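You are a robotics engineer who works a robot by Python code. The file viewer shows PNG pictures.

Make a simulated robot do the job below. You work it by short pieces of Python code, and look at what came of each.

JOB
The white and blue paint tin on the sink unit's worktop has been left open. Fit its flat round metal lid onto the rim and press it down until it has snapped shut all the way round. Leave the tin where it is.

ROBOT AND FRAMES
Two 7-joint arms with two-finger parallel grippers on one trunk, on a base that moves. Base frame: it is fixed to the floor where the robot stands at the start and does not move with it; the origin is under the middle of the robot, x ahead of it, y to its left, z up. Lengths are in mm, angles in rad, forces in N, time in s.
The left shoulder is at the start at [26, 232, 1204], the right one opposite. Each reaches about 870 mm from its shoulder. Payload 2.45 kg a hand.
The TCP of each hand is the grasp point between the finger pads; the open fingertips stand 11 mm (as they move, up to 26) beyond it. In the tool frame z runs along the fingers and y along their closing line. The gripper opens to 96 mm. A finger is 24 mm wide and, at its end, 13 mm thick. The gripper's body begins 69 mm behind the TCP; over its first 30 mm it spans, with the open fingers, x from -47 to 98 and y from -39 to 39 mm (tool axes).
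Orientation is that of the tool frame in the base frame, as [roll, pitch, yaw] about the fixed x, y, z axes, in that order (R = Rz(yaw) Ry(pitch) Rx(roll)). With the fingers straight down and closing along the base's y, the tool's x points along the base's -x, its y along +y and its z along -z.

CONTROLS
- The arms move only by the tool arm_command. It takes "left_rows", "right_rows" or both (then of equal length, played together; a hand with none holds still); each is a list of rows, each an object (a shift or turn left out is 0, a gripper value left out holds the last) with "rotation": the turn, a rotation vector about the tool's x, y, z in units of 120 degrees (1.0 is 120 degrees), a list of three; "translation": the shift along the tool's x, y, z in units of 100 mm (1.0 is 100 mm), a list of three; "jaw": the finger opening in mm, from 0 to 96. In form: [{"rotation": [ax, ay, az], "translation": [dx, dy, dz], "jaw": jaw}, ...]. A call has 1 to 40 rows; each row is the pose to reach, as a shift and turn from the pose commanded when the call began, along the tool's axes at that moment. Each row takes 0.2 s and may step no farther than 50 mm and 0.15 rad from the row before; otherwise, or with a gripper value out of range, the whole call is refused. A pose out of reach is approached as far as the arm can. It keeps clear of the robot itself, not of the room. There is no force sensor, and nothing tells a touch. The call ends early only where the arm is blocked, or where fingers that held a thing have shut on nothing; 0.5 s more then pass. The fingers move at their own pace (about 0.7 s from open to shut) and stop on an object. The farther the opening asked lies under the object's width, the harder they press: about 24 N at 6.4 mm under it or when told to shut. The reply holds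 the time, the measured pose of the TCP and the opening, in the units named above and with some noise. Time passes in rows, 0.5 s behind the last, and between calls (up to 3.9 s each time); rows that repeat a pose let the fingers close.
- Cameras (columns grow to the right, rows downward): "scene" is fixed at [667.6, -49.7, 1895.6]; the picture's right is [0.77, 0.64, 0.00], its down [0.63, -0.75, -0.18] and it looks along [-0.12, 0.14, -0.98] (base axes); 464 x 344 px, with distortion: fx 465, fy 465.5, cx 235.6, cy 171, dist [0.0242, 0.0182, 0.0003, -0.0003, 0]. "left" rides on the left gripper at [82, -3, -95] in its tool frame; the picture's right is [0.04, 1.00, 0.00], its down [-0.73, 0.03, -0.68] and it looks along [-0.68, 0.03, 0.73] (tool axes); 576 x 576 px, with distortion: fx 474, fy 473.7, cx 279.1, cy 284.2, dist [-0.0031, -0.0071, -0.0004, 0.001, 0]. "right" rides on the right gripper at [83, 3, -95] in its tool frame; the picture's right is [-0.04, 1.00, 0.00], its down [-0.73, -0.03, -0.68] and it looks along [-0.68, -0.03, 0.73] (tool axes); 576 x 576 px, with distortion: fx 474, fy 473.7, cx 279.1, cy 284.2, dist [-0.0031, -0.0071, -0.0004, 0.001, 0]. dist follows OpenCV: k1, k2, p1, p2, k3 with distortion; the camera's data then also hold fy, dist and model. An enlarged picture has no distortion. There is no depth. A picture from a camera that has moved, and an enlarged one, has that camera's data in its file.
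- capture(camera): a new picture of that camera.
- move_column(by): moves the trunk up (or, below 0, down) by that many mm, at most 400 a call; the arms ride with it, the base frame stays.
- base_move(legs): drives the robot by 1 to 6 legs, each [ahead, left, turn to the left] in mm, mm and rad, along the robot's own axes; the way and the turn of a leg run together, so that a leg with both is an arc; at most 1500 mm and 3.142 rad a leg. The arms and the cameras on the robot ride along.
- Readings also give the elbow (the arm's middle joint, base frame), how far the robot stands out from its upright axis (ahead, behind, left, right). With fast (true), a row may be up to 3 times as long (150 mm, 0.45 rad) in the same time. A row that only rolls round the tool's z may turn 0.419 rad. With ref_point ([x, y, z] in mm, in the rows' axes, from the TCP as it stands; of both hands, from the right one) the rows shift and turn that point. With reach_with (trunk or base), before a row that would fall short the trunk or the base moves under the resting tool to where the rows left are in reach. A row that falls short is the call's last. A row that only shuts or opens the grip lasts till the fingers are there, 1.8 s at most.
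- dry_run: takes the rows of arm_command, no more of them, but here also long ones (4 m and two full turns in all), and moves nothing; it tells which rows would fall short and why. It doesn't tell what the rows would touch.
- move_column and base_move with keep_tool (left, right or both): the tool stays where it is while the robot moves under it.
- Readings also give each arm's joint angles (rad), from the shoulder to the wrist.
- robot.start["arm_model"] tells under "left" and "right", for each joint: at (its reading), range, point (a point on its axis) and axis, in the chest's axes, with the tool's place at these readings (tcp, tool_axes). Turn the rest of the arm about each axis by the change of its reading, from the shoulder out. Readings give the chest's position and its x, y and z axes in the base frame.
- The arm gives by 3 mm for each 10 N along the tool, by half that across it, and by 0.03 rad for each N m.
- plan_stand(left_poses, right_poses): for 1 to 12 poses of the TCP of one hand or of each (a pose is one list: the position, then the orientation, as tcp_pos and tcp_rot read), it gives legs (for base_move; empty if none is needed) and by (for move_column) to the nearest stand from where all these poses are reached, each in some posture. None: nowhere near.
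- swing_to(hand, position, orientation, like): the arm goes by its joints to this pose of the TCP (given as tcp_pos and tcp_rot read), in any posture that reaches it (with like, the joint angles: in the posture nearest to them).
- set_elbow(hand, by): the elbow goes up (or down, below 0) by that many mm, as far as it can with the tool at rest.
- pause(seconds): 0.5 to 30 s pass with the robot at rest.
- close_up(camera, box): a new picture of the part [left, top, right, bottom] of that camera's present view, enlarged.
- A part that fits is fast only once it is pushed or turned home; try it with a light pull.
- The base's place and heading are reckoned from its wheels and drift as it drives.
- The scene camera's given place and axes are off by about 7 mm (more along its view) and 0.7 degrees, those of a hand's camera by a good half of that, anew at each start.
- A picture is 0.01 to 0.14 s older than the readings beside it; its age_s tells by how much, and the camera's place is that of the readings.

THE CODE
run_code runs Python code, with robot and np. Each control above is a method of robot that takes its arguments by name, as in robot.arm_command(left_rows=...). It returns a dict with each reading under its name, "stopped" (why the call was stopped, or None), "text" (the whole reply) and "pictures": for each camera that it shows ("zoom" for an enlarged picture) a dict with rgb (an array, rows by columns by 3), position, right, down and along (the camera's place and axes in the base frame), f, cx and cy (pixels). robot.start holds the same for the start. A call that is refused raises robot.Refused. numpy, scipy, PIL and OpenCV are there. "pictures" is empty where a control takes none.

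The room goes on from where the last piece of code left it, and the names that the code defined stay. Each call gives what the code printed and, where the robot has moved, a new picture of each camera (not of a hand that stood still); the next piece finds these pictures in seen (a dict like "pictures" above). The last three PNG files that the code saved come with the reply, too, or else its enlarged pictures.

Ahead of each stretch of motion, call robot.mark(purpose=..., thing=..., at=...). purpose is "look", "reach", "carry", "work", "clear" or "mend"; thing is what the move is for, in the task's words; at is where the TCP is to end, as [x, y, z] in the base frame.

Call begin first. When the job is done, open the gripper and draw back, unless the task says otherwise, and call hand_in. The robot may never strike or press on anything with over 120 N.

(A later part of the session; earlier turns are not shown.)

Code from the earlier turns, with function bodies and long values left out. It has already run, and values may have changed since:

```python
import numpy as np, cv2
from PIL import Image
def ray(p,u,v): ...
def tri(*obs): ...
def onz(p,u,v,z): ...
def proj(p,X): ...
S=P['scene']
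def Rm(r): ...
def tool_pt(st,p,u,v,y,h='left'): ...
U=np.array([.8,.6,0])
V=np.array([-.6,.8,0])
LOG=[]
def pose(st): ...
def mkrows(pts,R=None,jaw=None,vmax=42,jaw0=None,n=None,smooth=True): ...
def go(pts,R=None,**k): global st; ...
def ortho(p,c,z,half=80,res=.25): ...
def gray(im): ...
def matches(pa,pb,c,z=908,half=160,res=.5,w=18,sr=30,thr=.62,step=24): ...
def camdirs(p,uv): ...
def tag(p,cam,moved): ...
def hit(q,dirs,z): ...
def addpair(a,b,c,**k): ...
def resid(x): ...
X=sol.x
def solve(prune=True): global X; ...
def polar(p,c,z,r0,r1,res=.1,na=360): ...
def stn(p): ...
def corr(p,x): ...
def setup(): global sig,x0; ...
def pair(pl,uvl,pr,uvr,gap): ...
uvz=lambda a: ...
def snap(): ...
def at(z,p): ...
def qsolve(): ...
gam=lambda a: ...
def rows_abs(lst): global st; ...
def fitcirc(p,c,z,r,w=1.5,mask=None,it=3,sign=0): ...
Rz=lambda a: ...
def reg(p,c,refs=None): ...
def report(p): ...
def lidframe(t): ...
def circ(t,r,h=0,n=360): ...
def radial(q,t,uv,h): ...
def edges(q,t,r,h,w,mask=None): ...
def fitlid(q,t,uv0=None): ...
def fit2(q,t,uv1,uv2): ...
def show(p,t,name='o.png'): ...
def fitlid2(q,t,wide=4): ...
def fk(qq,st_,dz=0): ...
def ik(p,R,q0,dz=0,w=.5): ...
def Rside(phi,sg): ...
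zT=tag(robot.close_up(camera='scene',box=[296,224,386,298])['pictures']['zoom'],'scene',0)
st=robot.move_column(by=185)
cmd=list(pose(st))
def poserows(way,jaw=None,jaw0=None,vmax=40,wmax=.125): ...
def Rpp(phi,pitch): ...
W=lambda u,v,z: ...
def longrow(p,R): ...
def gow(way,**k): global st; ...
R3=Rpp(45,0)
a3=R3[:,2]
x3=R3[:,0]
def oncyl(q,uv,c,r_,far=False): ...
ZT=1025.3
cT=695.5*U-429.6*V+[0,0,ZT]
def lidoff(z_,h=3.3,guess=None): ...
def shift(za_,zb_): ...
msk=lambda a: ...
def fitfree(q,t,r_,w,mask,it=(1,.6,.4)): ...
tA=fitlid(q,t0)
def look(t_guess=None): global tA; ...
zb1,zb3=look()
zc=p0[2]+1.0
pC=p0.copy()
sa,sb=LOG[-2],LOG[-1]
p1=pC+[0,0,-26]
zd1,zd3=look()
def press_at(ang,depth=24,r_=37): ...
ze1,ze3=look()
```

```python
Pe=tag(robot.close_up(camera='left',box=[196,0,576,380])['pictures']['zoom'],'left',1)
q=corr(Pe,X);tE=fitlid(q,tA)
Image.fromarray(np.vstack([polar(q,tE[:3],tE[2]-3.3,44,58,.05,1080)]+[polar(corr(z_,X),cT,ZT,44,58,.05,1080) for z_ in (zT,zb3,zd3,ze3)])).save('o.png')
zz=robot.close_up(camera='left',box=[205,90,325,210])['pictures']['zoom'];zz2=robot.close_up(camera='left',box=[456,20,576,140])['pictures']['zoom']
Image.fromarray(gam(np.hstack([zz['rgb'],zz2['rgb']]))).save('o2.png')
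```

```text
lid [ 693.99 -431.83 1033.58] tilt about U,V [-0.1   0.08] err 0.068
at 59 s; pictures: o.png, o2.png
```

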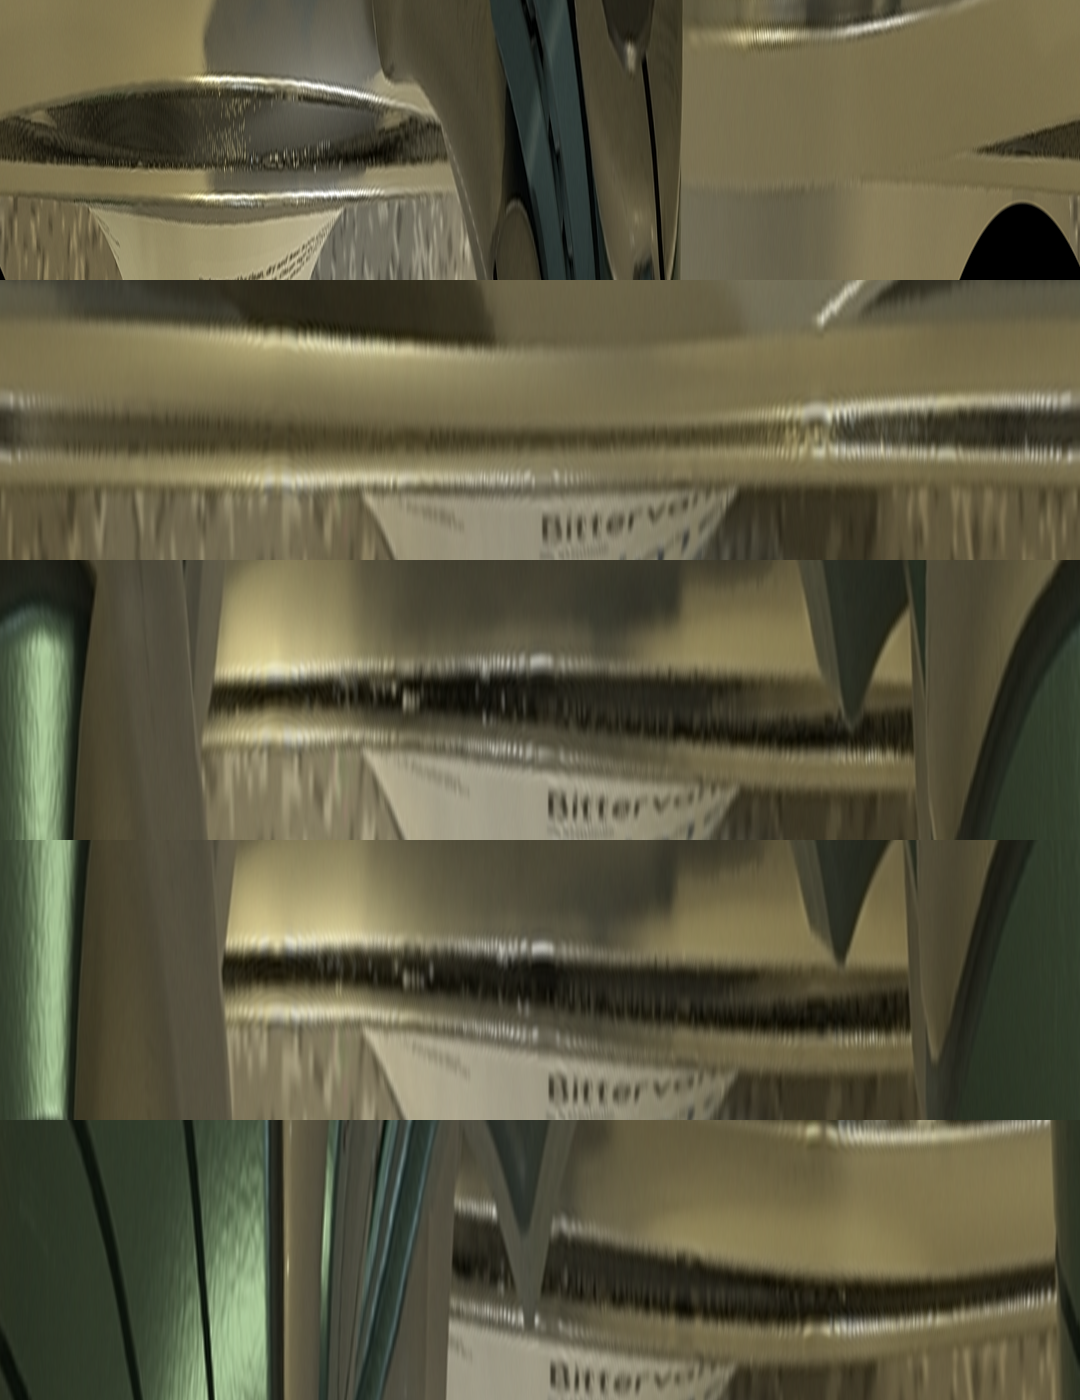

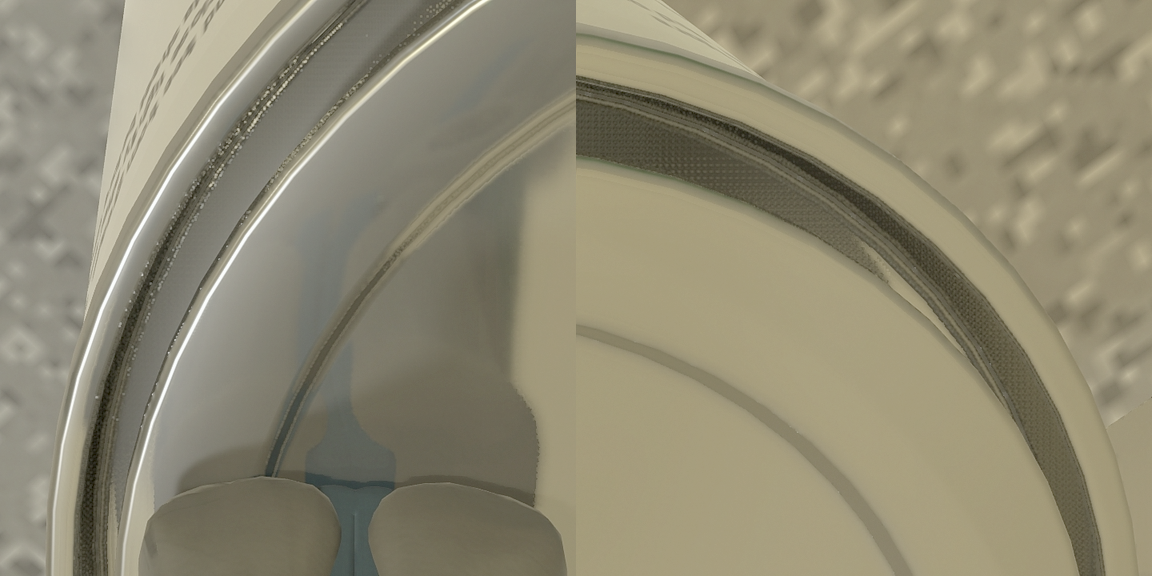

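```python
def rimfit(z_,t):
    q=corr(z_,X);pol=polar(q,t[:3],t[2]-3.4,44,58,.05,1080);return pol
pols=[rimfit(Pe,tE)];shots=[]
for ang,box in ((0,[80,110,480,510]),(90,[0,0,400,400]),(180,[30,0,530,500])):
    press_at(ang,depth=25)
    z_=tag(robot.close_up(camera='left',box=box)['pictures']['zoom'],'left',1);shots.append(z_)
    try:
        t=fitlid2(corr(z_,X),tE,wide=2);pols.append(rimfit(z_,t))
    except Exception as ex: print(ex)
    if st['stopped']:break
Image.fromarray(np.vstack(pols)).save('o.png');Image.fromarray(np.hstack([z_['rgb'] for z_ in shots])).save('o2.png')
```

```text
stopped None cmd [ 819.8  108.8 1027. ] tcp [822.0, 108.1, 1055.7] [3.108, -0.004, 1.427] gap 0.2 t 61.3
[41.4, 44.5, 1389.5] [-0.0036, -0.0008, 1.0]
lid [ 693.96 -432.56 1034.47] tilt about U,V [0.16 0.33] err 0.186
stopped None cmd [ 851.2   66.9 1027. ] tcp [850.8, 65.2, 1054.4] [3.111, 0.001, 1.428] gap 0.2 t 63.3
[42.6, 42.6, 1388.4] [-0.0041, -0.0021, 1.0]
lid [ 692.85 -432.44 1033.52] tilt about U,V [0.39 0.3 ] err 0.091
stopped None cmd [ 809.3   35.5 1027. ] tcp [807.0, 34.2, 1054.8] [3.113, -0.001, 1.427] gap 0.2 t 65.4
[40.5, 45.4, 1388.2] [-0.0047, -0.0013, 1.0]
lid [ 694.17 -431.15 1033.18] tilt about U,V [-0.22 -0.2 ] err 0.03
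at 65 s; pictures: scene, left, o.png, o2.png
```

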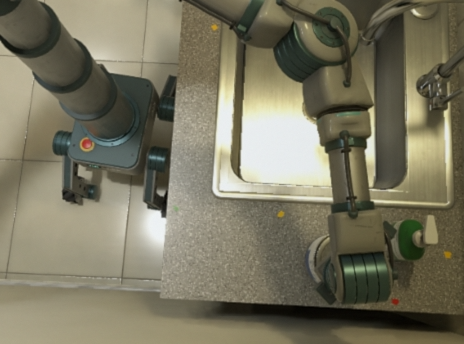

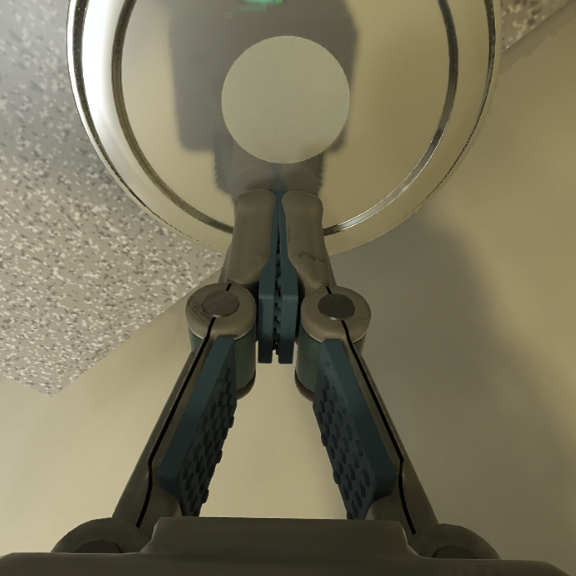

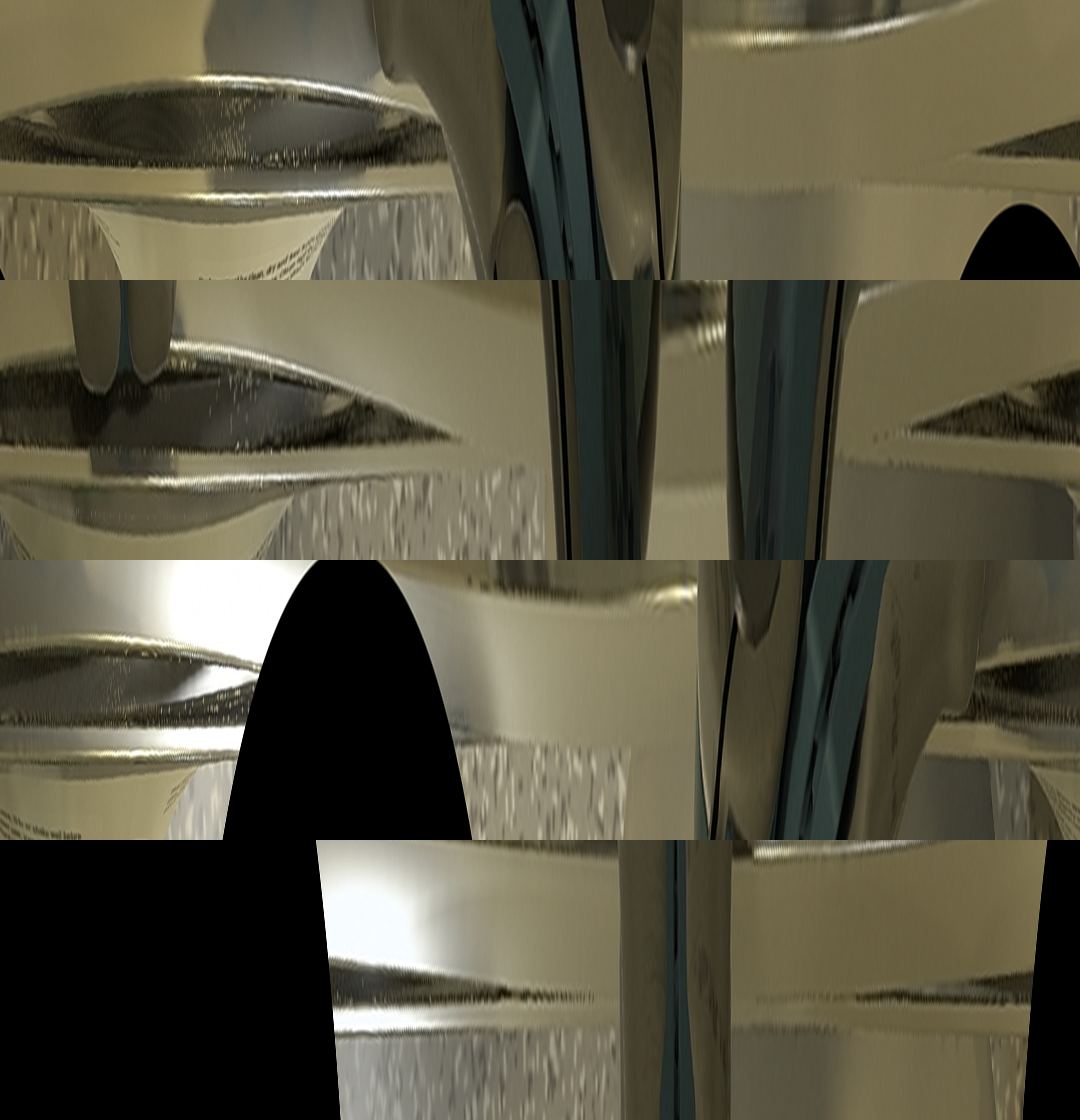

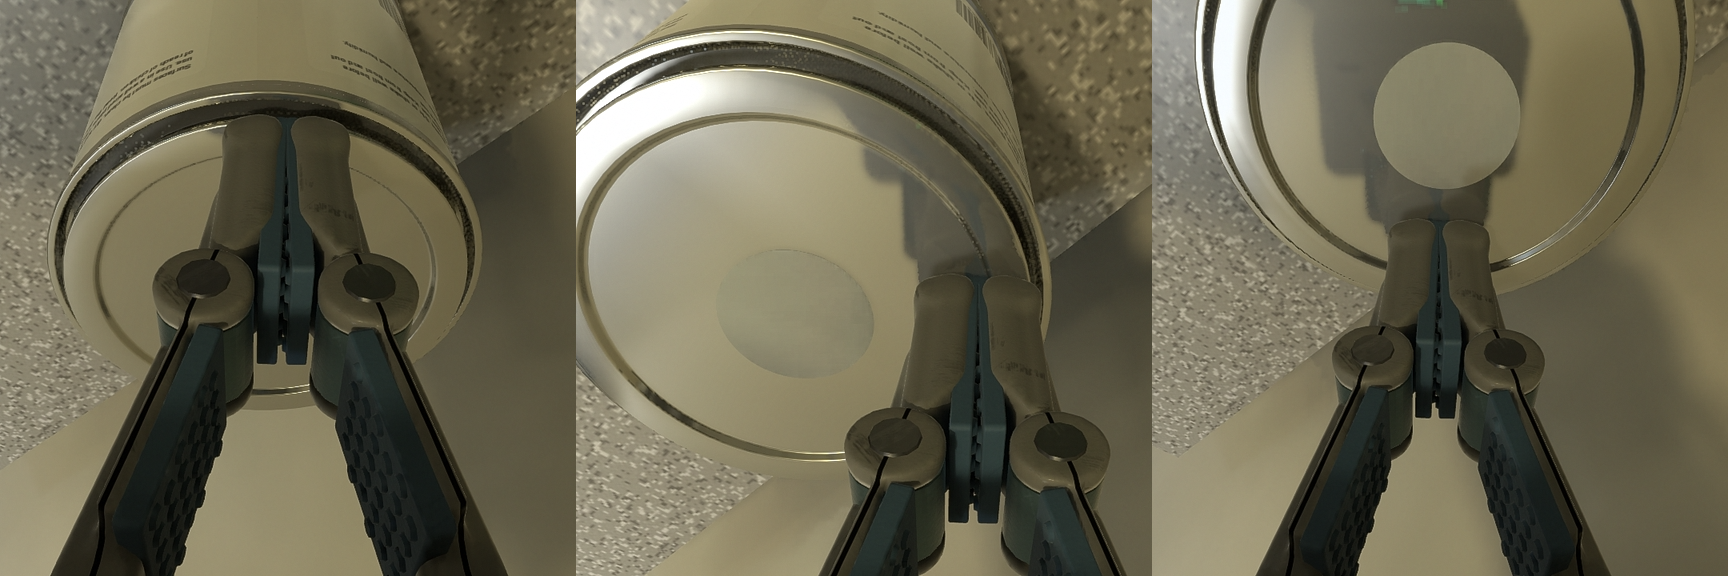

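```python
p0=cmd[0].copy();p1=p0.copy();p1[2]=zc-2;p2=p1+4.5*x3
robot.mark(purpose='work',thing='flat round metal lid',at=[float(a) for a in p2])
rows_abs([((p0+p1)/2,None),(p1,None)])
zf0=tag(robot.close_up(camera='left',box=[30,0,530,500])['pictures']['zoom'],'left',1)
zf03=tag(robot.close_up(camera='scene',box=[296,224,386,298])['pictures']['zoom'],'scene',0)
rows_abs([((p1+p2)/2,None),(p2,None)])
zf1=tag(robot.close_up(camera='left',box=[30,0,530,500])['pictures']['zoom'],'left',1)
zf13=tag(robot.close_up(camera='scene',box=[296,224,386,298])['pictures']['zoom'],'scene',0)
pols=[]
for z_ in (shots[-1],zf0,zf1):
    q=corr(z_,X);t=fitlid2(q,tE,wide=4);print('cam',((q['position']-t[:3])@R3).round(2));pols.append(rimfit(z_,t))
Image.fromarray(np.vstack(pols)).save('o.png');Image.fromarray(np.hstack([zf0['rgb'],zf1['rgb']])).save('o2.png');Image.fromarray(np.hstack([zf03['rgb'],zf13['rgb']])).save('o3.png')
```

```text
stopped None cmd [ 809.3   35.5 1050. ] tcp [809.2, 34.5, 1055.6] [3.135, 0.001, 1.426] gap 0.2 t 66.2
stopped None cmd [ 810.   40. 1050.] tcp [810.5, 38.3, 1054.9] [3.135, 0.002, 1.426] gap 0.2 t 66.9
lid [ 694.17 -431.14 1033.19] tilt about U,V [-0.15 -0.28] err 0.032
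cam [ 47.17 118.43  -6.79]
lid [ 694.17 -432.34 1032.25] tilt about U,V [-0.25 -0.15] err 0.035
cam [ 47.3  118.96  -4.21]
lid [ 694.25 -432.75 1032.25] tilt about U,V [-0.4 -0.1] err 0.037
cam [ 50.71 119.06  -3.49]
at 67 s; pictures: scene, right, left, o.png, o2.png, o3.png
```

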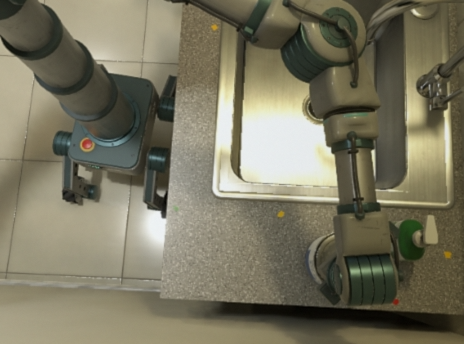

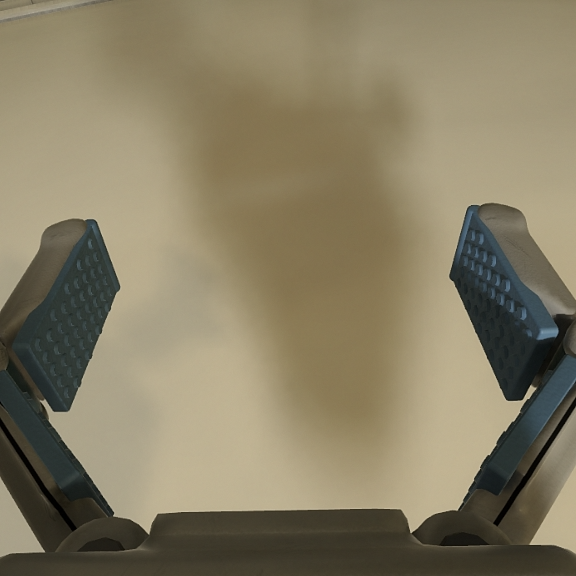

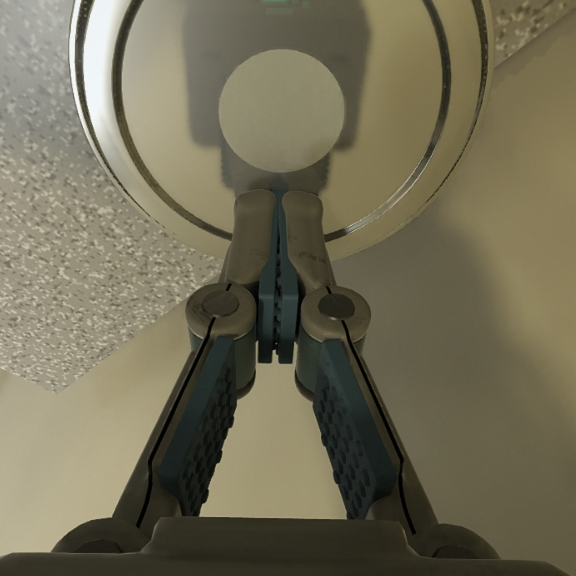

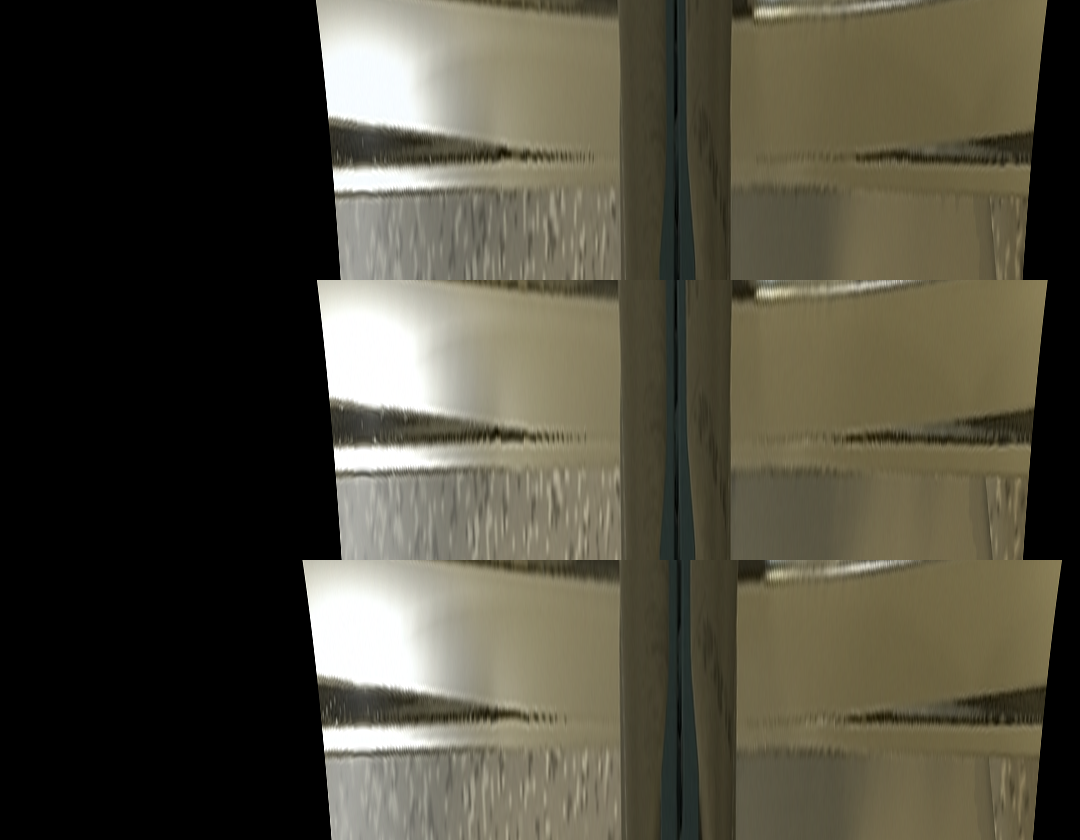

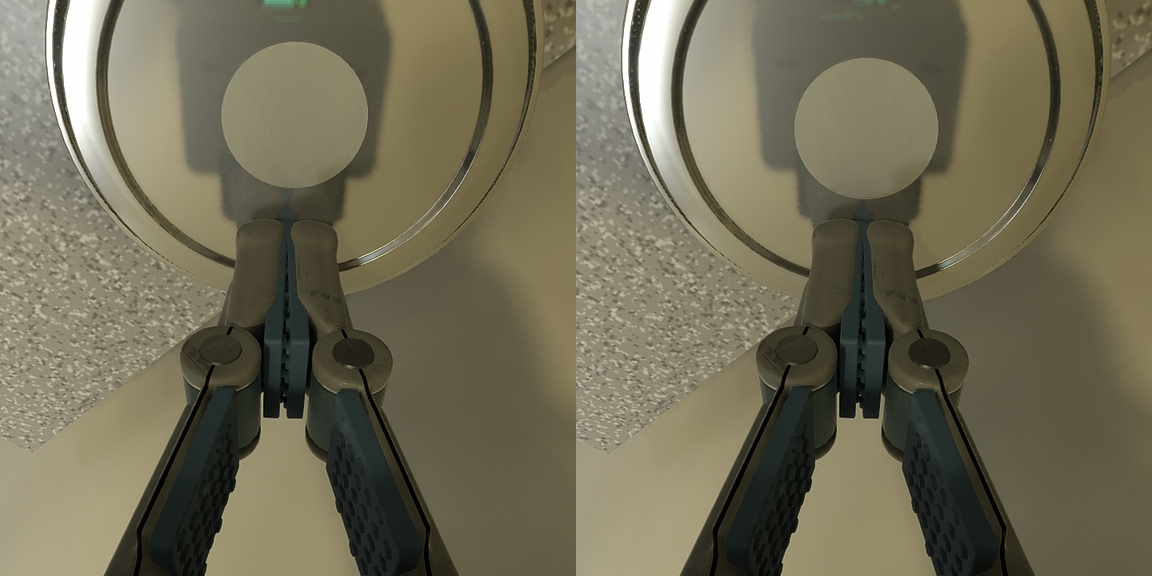

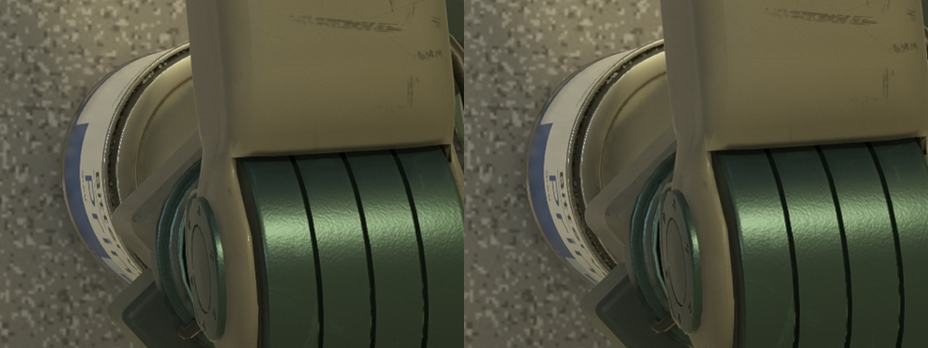

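```python
p0=cmd[0].copy();p1=pC+115*V+10*U+[0,0,70]
robot.mark(purpose='clear',thing='flat round metal lid',at=[float(a) for a in p1])
rows,pp,RR=mkrows([p0+[0,0,50],p1],n=7)
for r_,j in zip(rows,(0,15,40,65,85,96,96)): r_['jaw']=float(j)
st=robot.arm_command(left_rows=rows);cmd[0]=pp;print(st['stopped'],st['left_tcp_pos'],st['left_finger_gap'],st['left_elbow'])
zg3=tag(robot.close_up(camera='scene',box=[296,224,386,298])['pictures']['zoom'],'scene',0)
zg1=tag(robot.close_up(camera='left',box=[290,170,530,410])['pictures']['zoom'],'left',1)
q=corr(zg3,X);c,r_,e=fitcirc(q,cT-1.5*x3+1.3*a3,ZT+3.4,42.3,w=1.5,sign=1);print(((c-cT)@R3).round(2),r_,e)
Image.fromarray(np.vstack([polar(corr(zT,X),cT,ZT,44,58,.05,1080),polar(q,c,ZT,44,58,.05,1080),polar(q,c,ZT+3.4,38,52,.05,1080)])).save('o.png')
Image.fromarray(zg3['rgb']).save('o2.png');Image.fromarray(zg1['rgb']).save('o3.png')
```

```text
None [752.9, 171.1, 1124.9] 95.8 [531.1, 312.9, 1522.5]
[-1.47  3.4   1.47] 42.30822373478295 0.04930303134078784
at 69 s; pictures: scene, left, o.png, o2.png, o3.png
```

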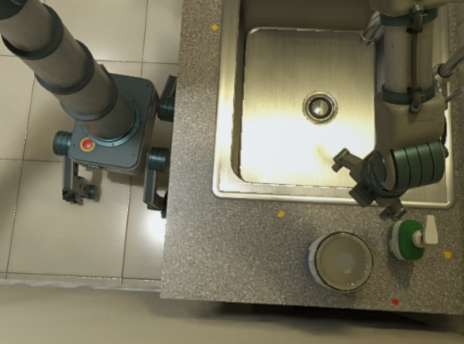

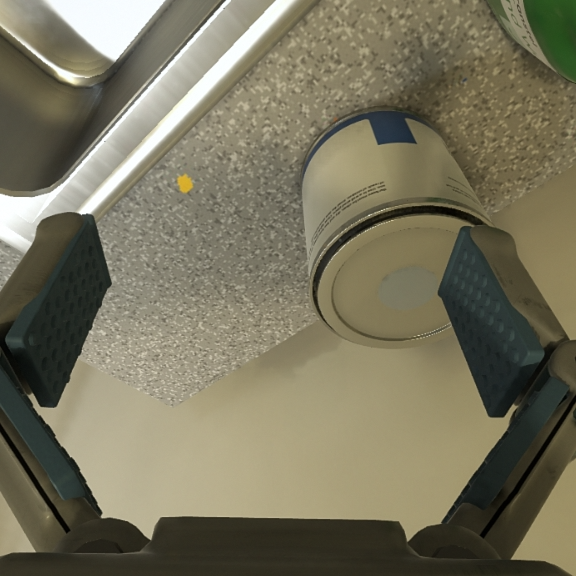

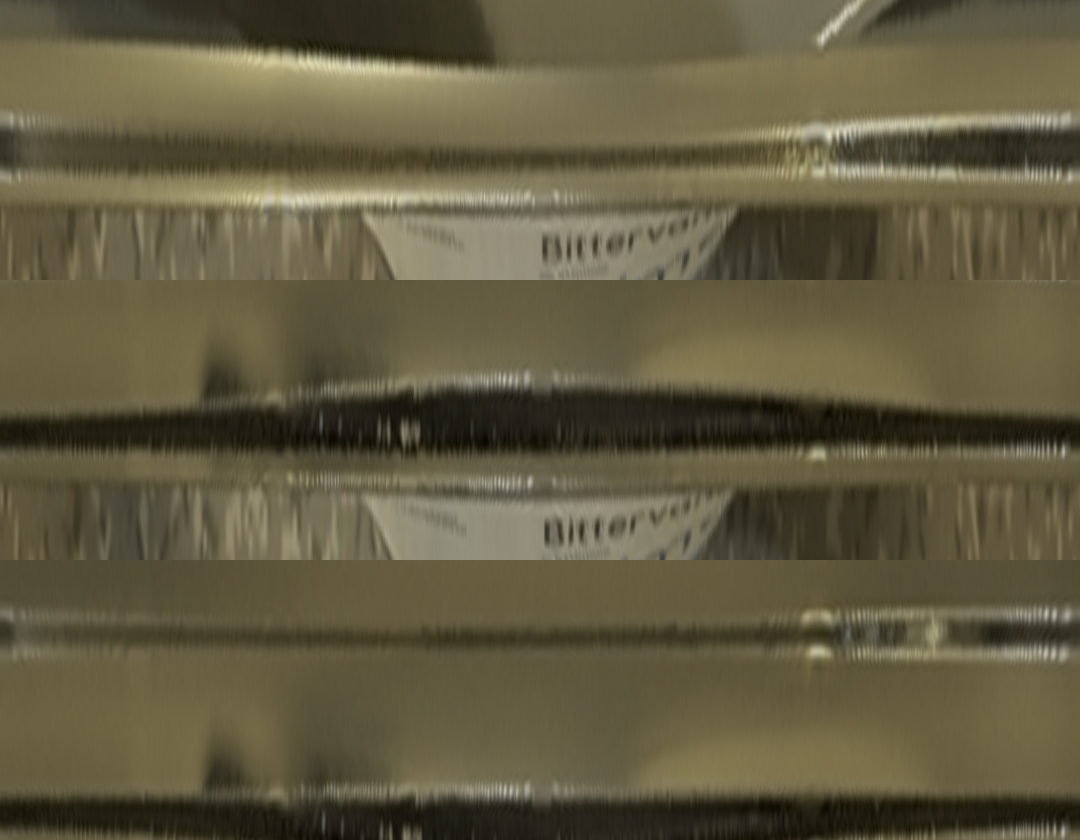

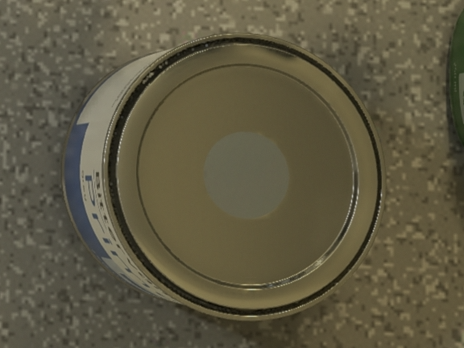

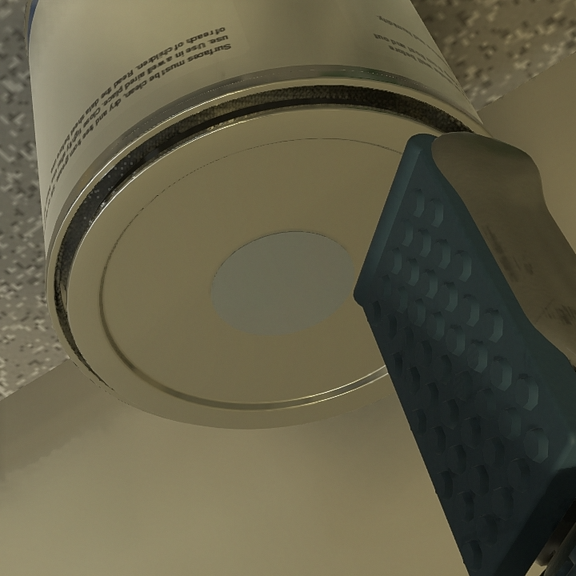

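```python
m_=lambda a:(a<112)|(a>250)
c1,r1,e1=fitcirc(corr(zg3,X),c,ZT,52.5,w=.9,sign=1);print('rim centre minus lid centre',((c1-c)@R3).round(2),r1,e1)
t=fitlid2(corr(zg1,X),tE,wide=4)
now=robot.capture(camera='scene')['pictures']['scene']
Image.fromarray(cv2.resize(np.hstack([S['rgb'],now['rgb']]),None,fx=2,fy=2,interpolation=cv2.INTER_CUBIC)).save('o.png')
```

```text
rim centre minus lid centre [-0.01 -3.4  -0.15] 52.464575371856164 0.04836073465300217
lid [ 694.23 -432.78 1033.1 ] tilt about U,V [0.18 0.04] err 0.075
at 69 s; pictures: o.png
```

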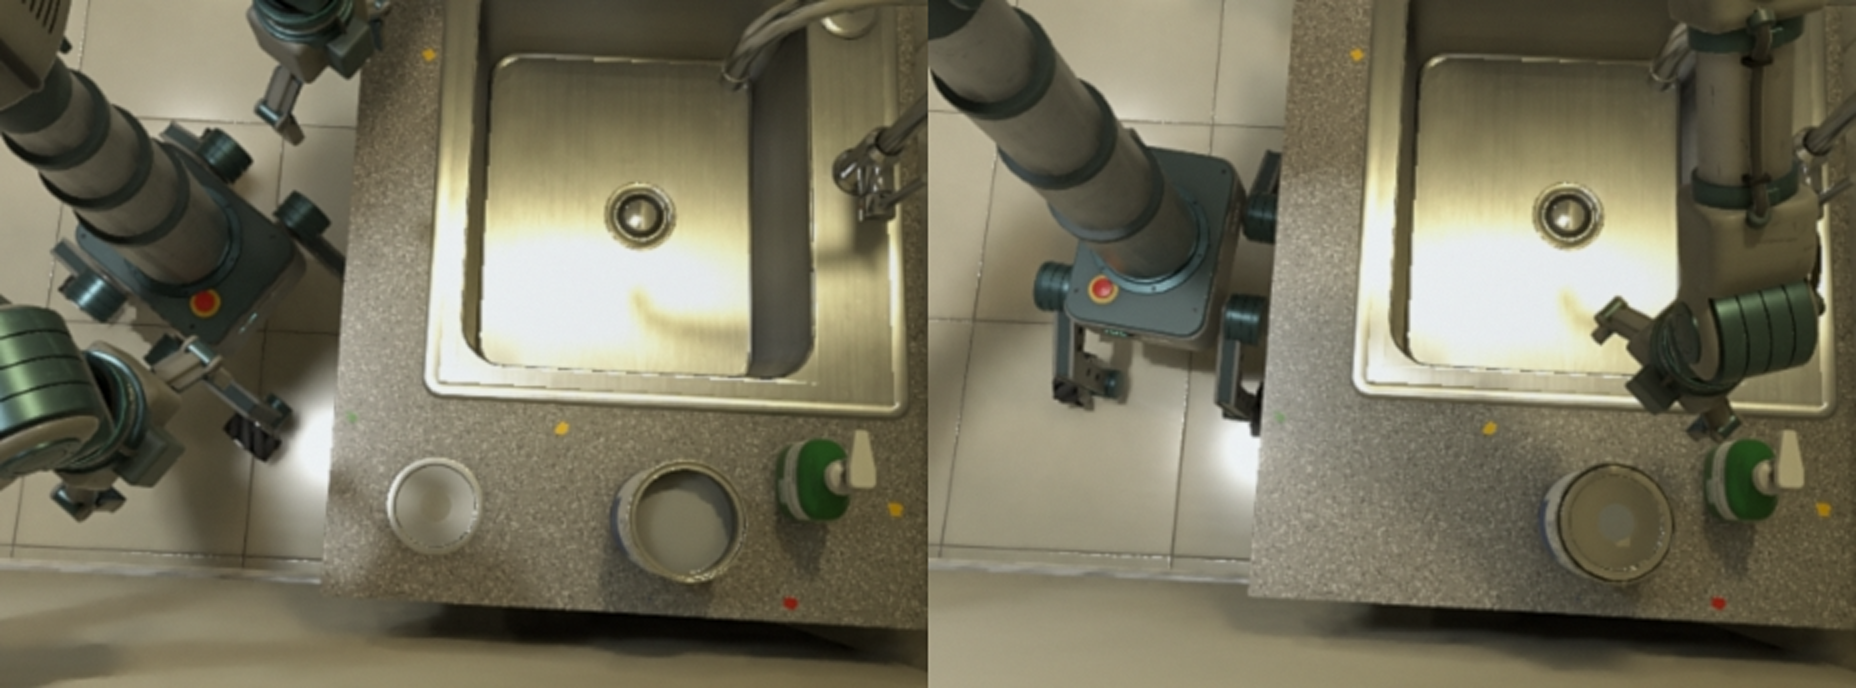

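```python
ims=[robot.close_up(camera='scene',box=[302,230,386,293])['pictures']['zoom'] for _ in range(6)]
zh=dict(ims[0]);zh['rgb']=np.mean([i['rgb'] for i in ims],0).astype(np.uint8);tag(zh,'scene',0);q=corr(zh,X)
for n,z_,r0,sg,mk in (('dot',ZT+2.1,16.3,0,None),('recess',ZT+3.4,42.3,1,None),('lid edge',ZT+3.0,49.9,-1,None),('rim inner',ZT,52.5,1,None),('rim outer',ZT-.4,54.3,-1,m_)):
    cc_,r_,e=fitcirc(q,c,z_,r0,w=.8,sign=sg,mask=mk);print(n,uvz(cc_-c)[:2],round(r_,2),round(e,3))
Image.fromarray(cv2.resize(zh['rgb'],None,fx=2,fy=2,interpolation=cv2.INTER_CUBIC)).save('o.png')
```

```text
dot [0.08 0.03] 16.4 0.051
recess [ 0.02 -0.02] 42.32 0.049
lid edge [0.1  0.05] 49.9 0.05
rim inner [-0.07  0.09] 52.47 0.048
rim outer [-0.2  -0.08] 54.23 0.05
at 69 s; pictures: o.png
```

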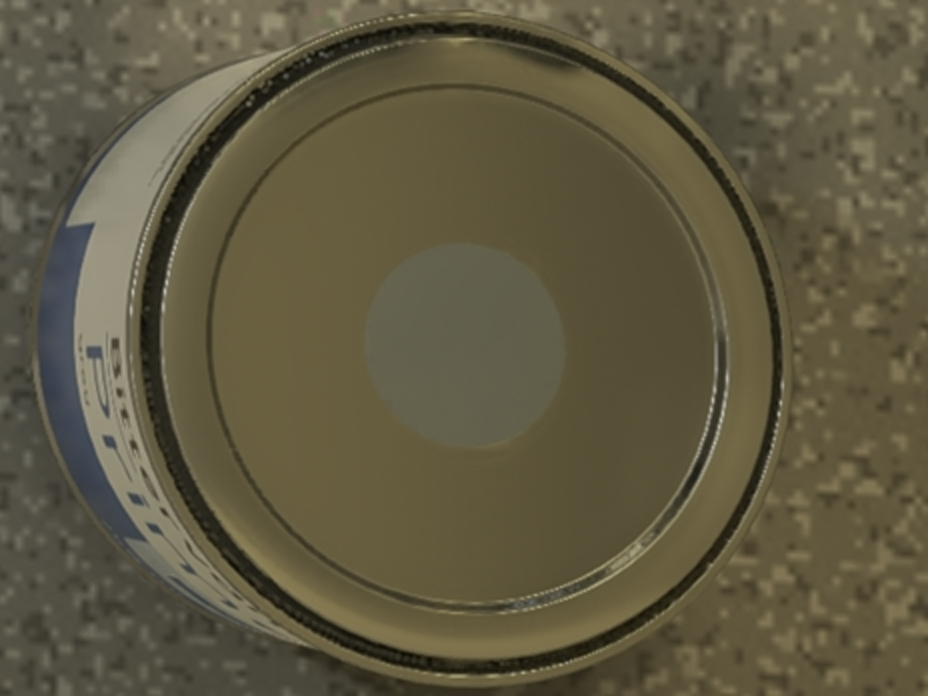

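Request:
hand_in()

```text
Handed in.
```

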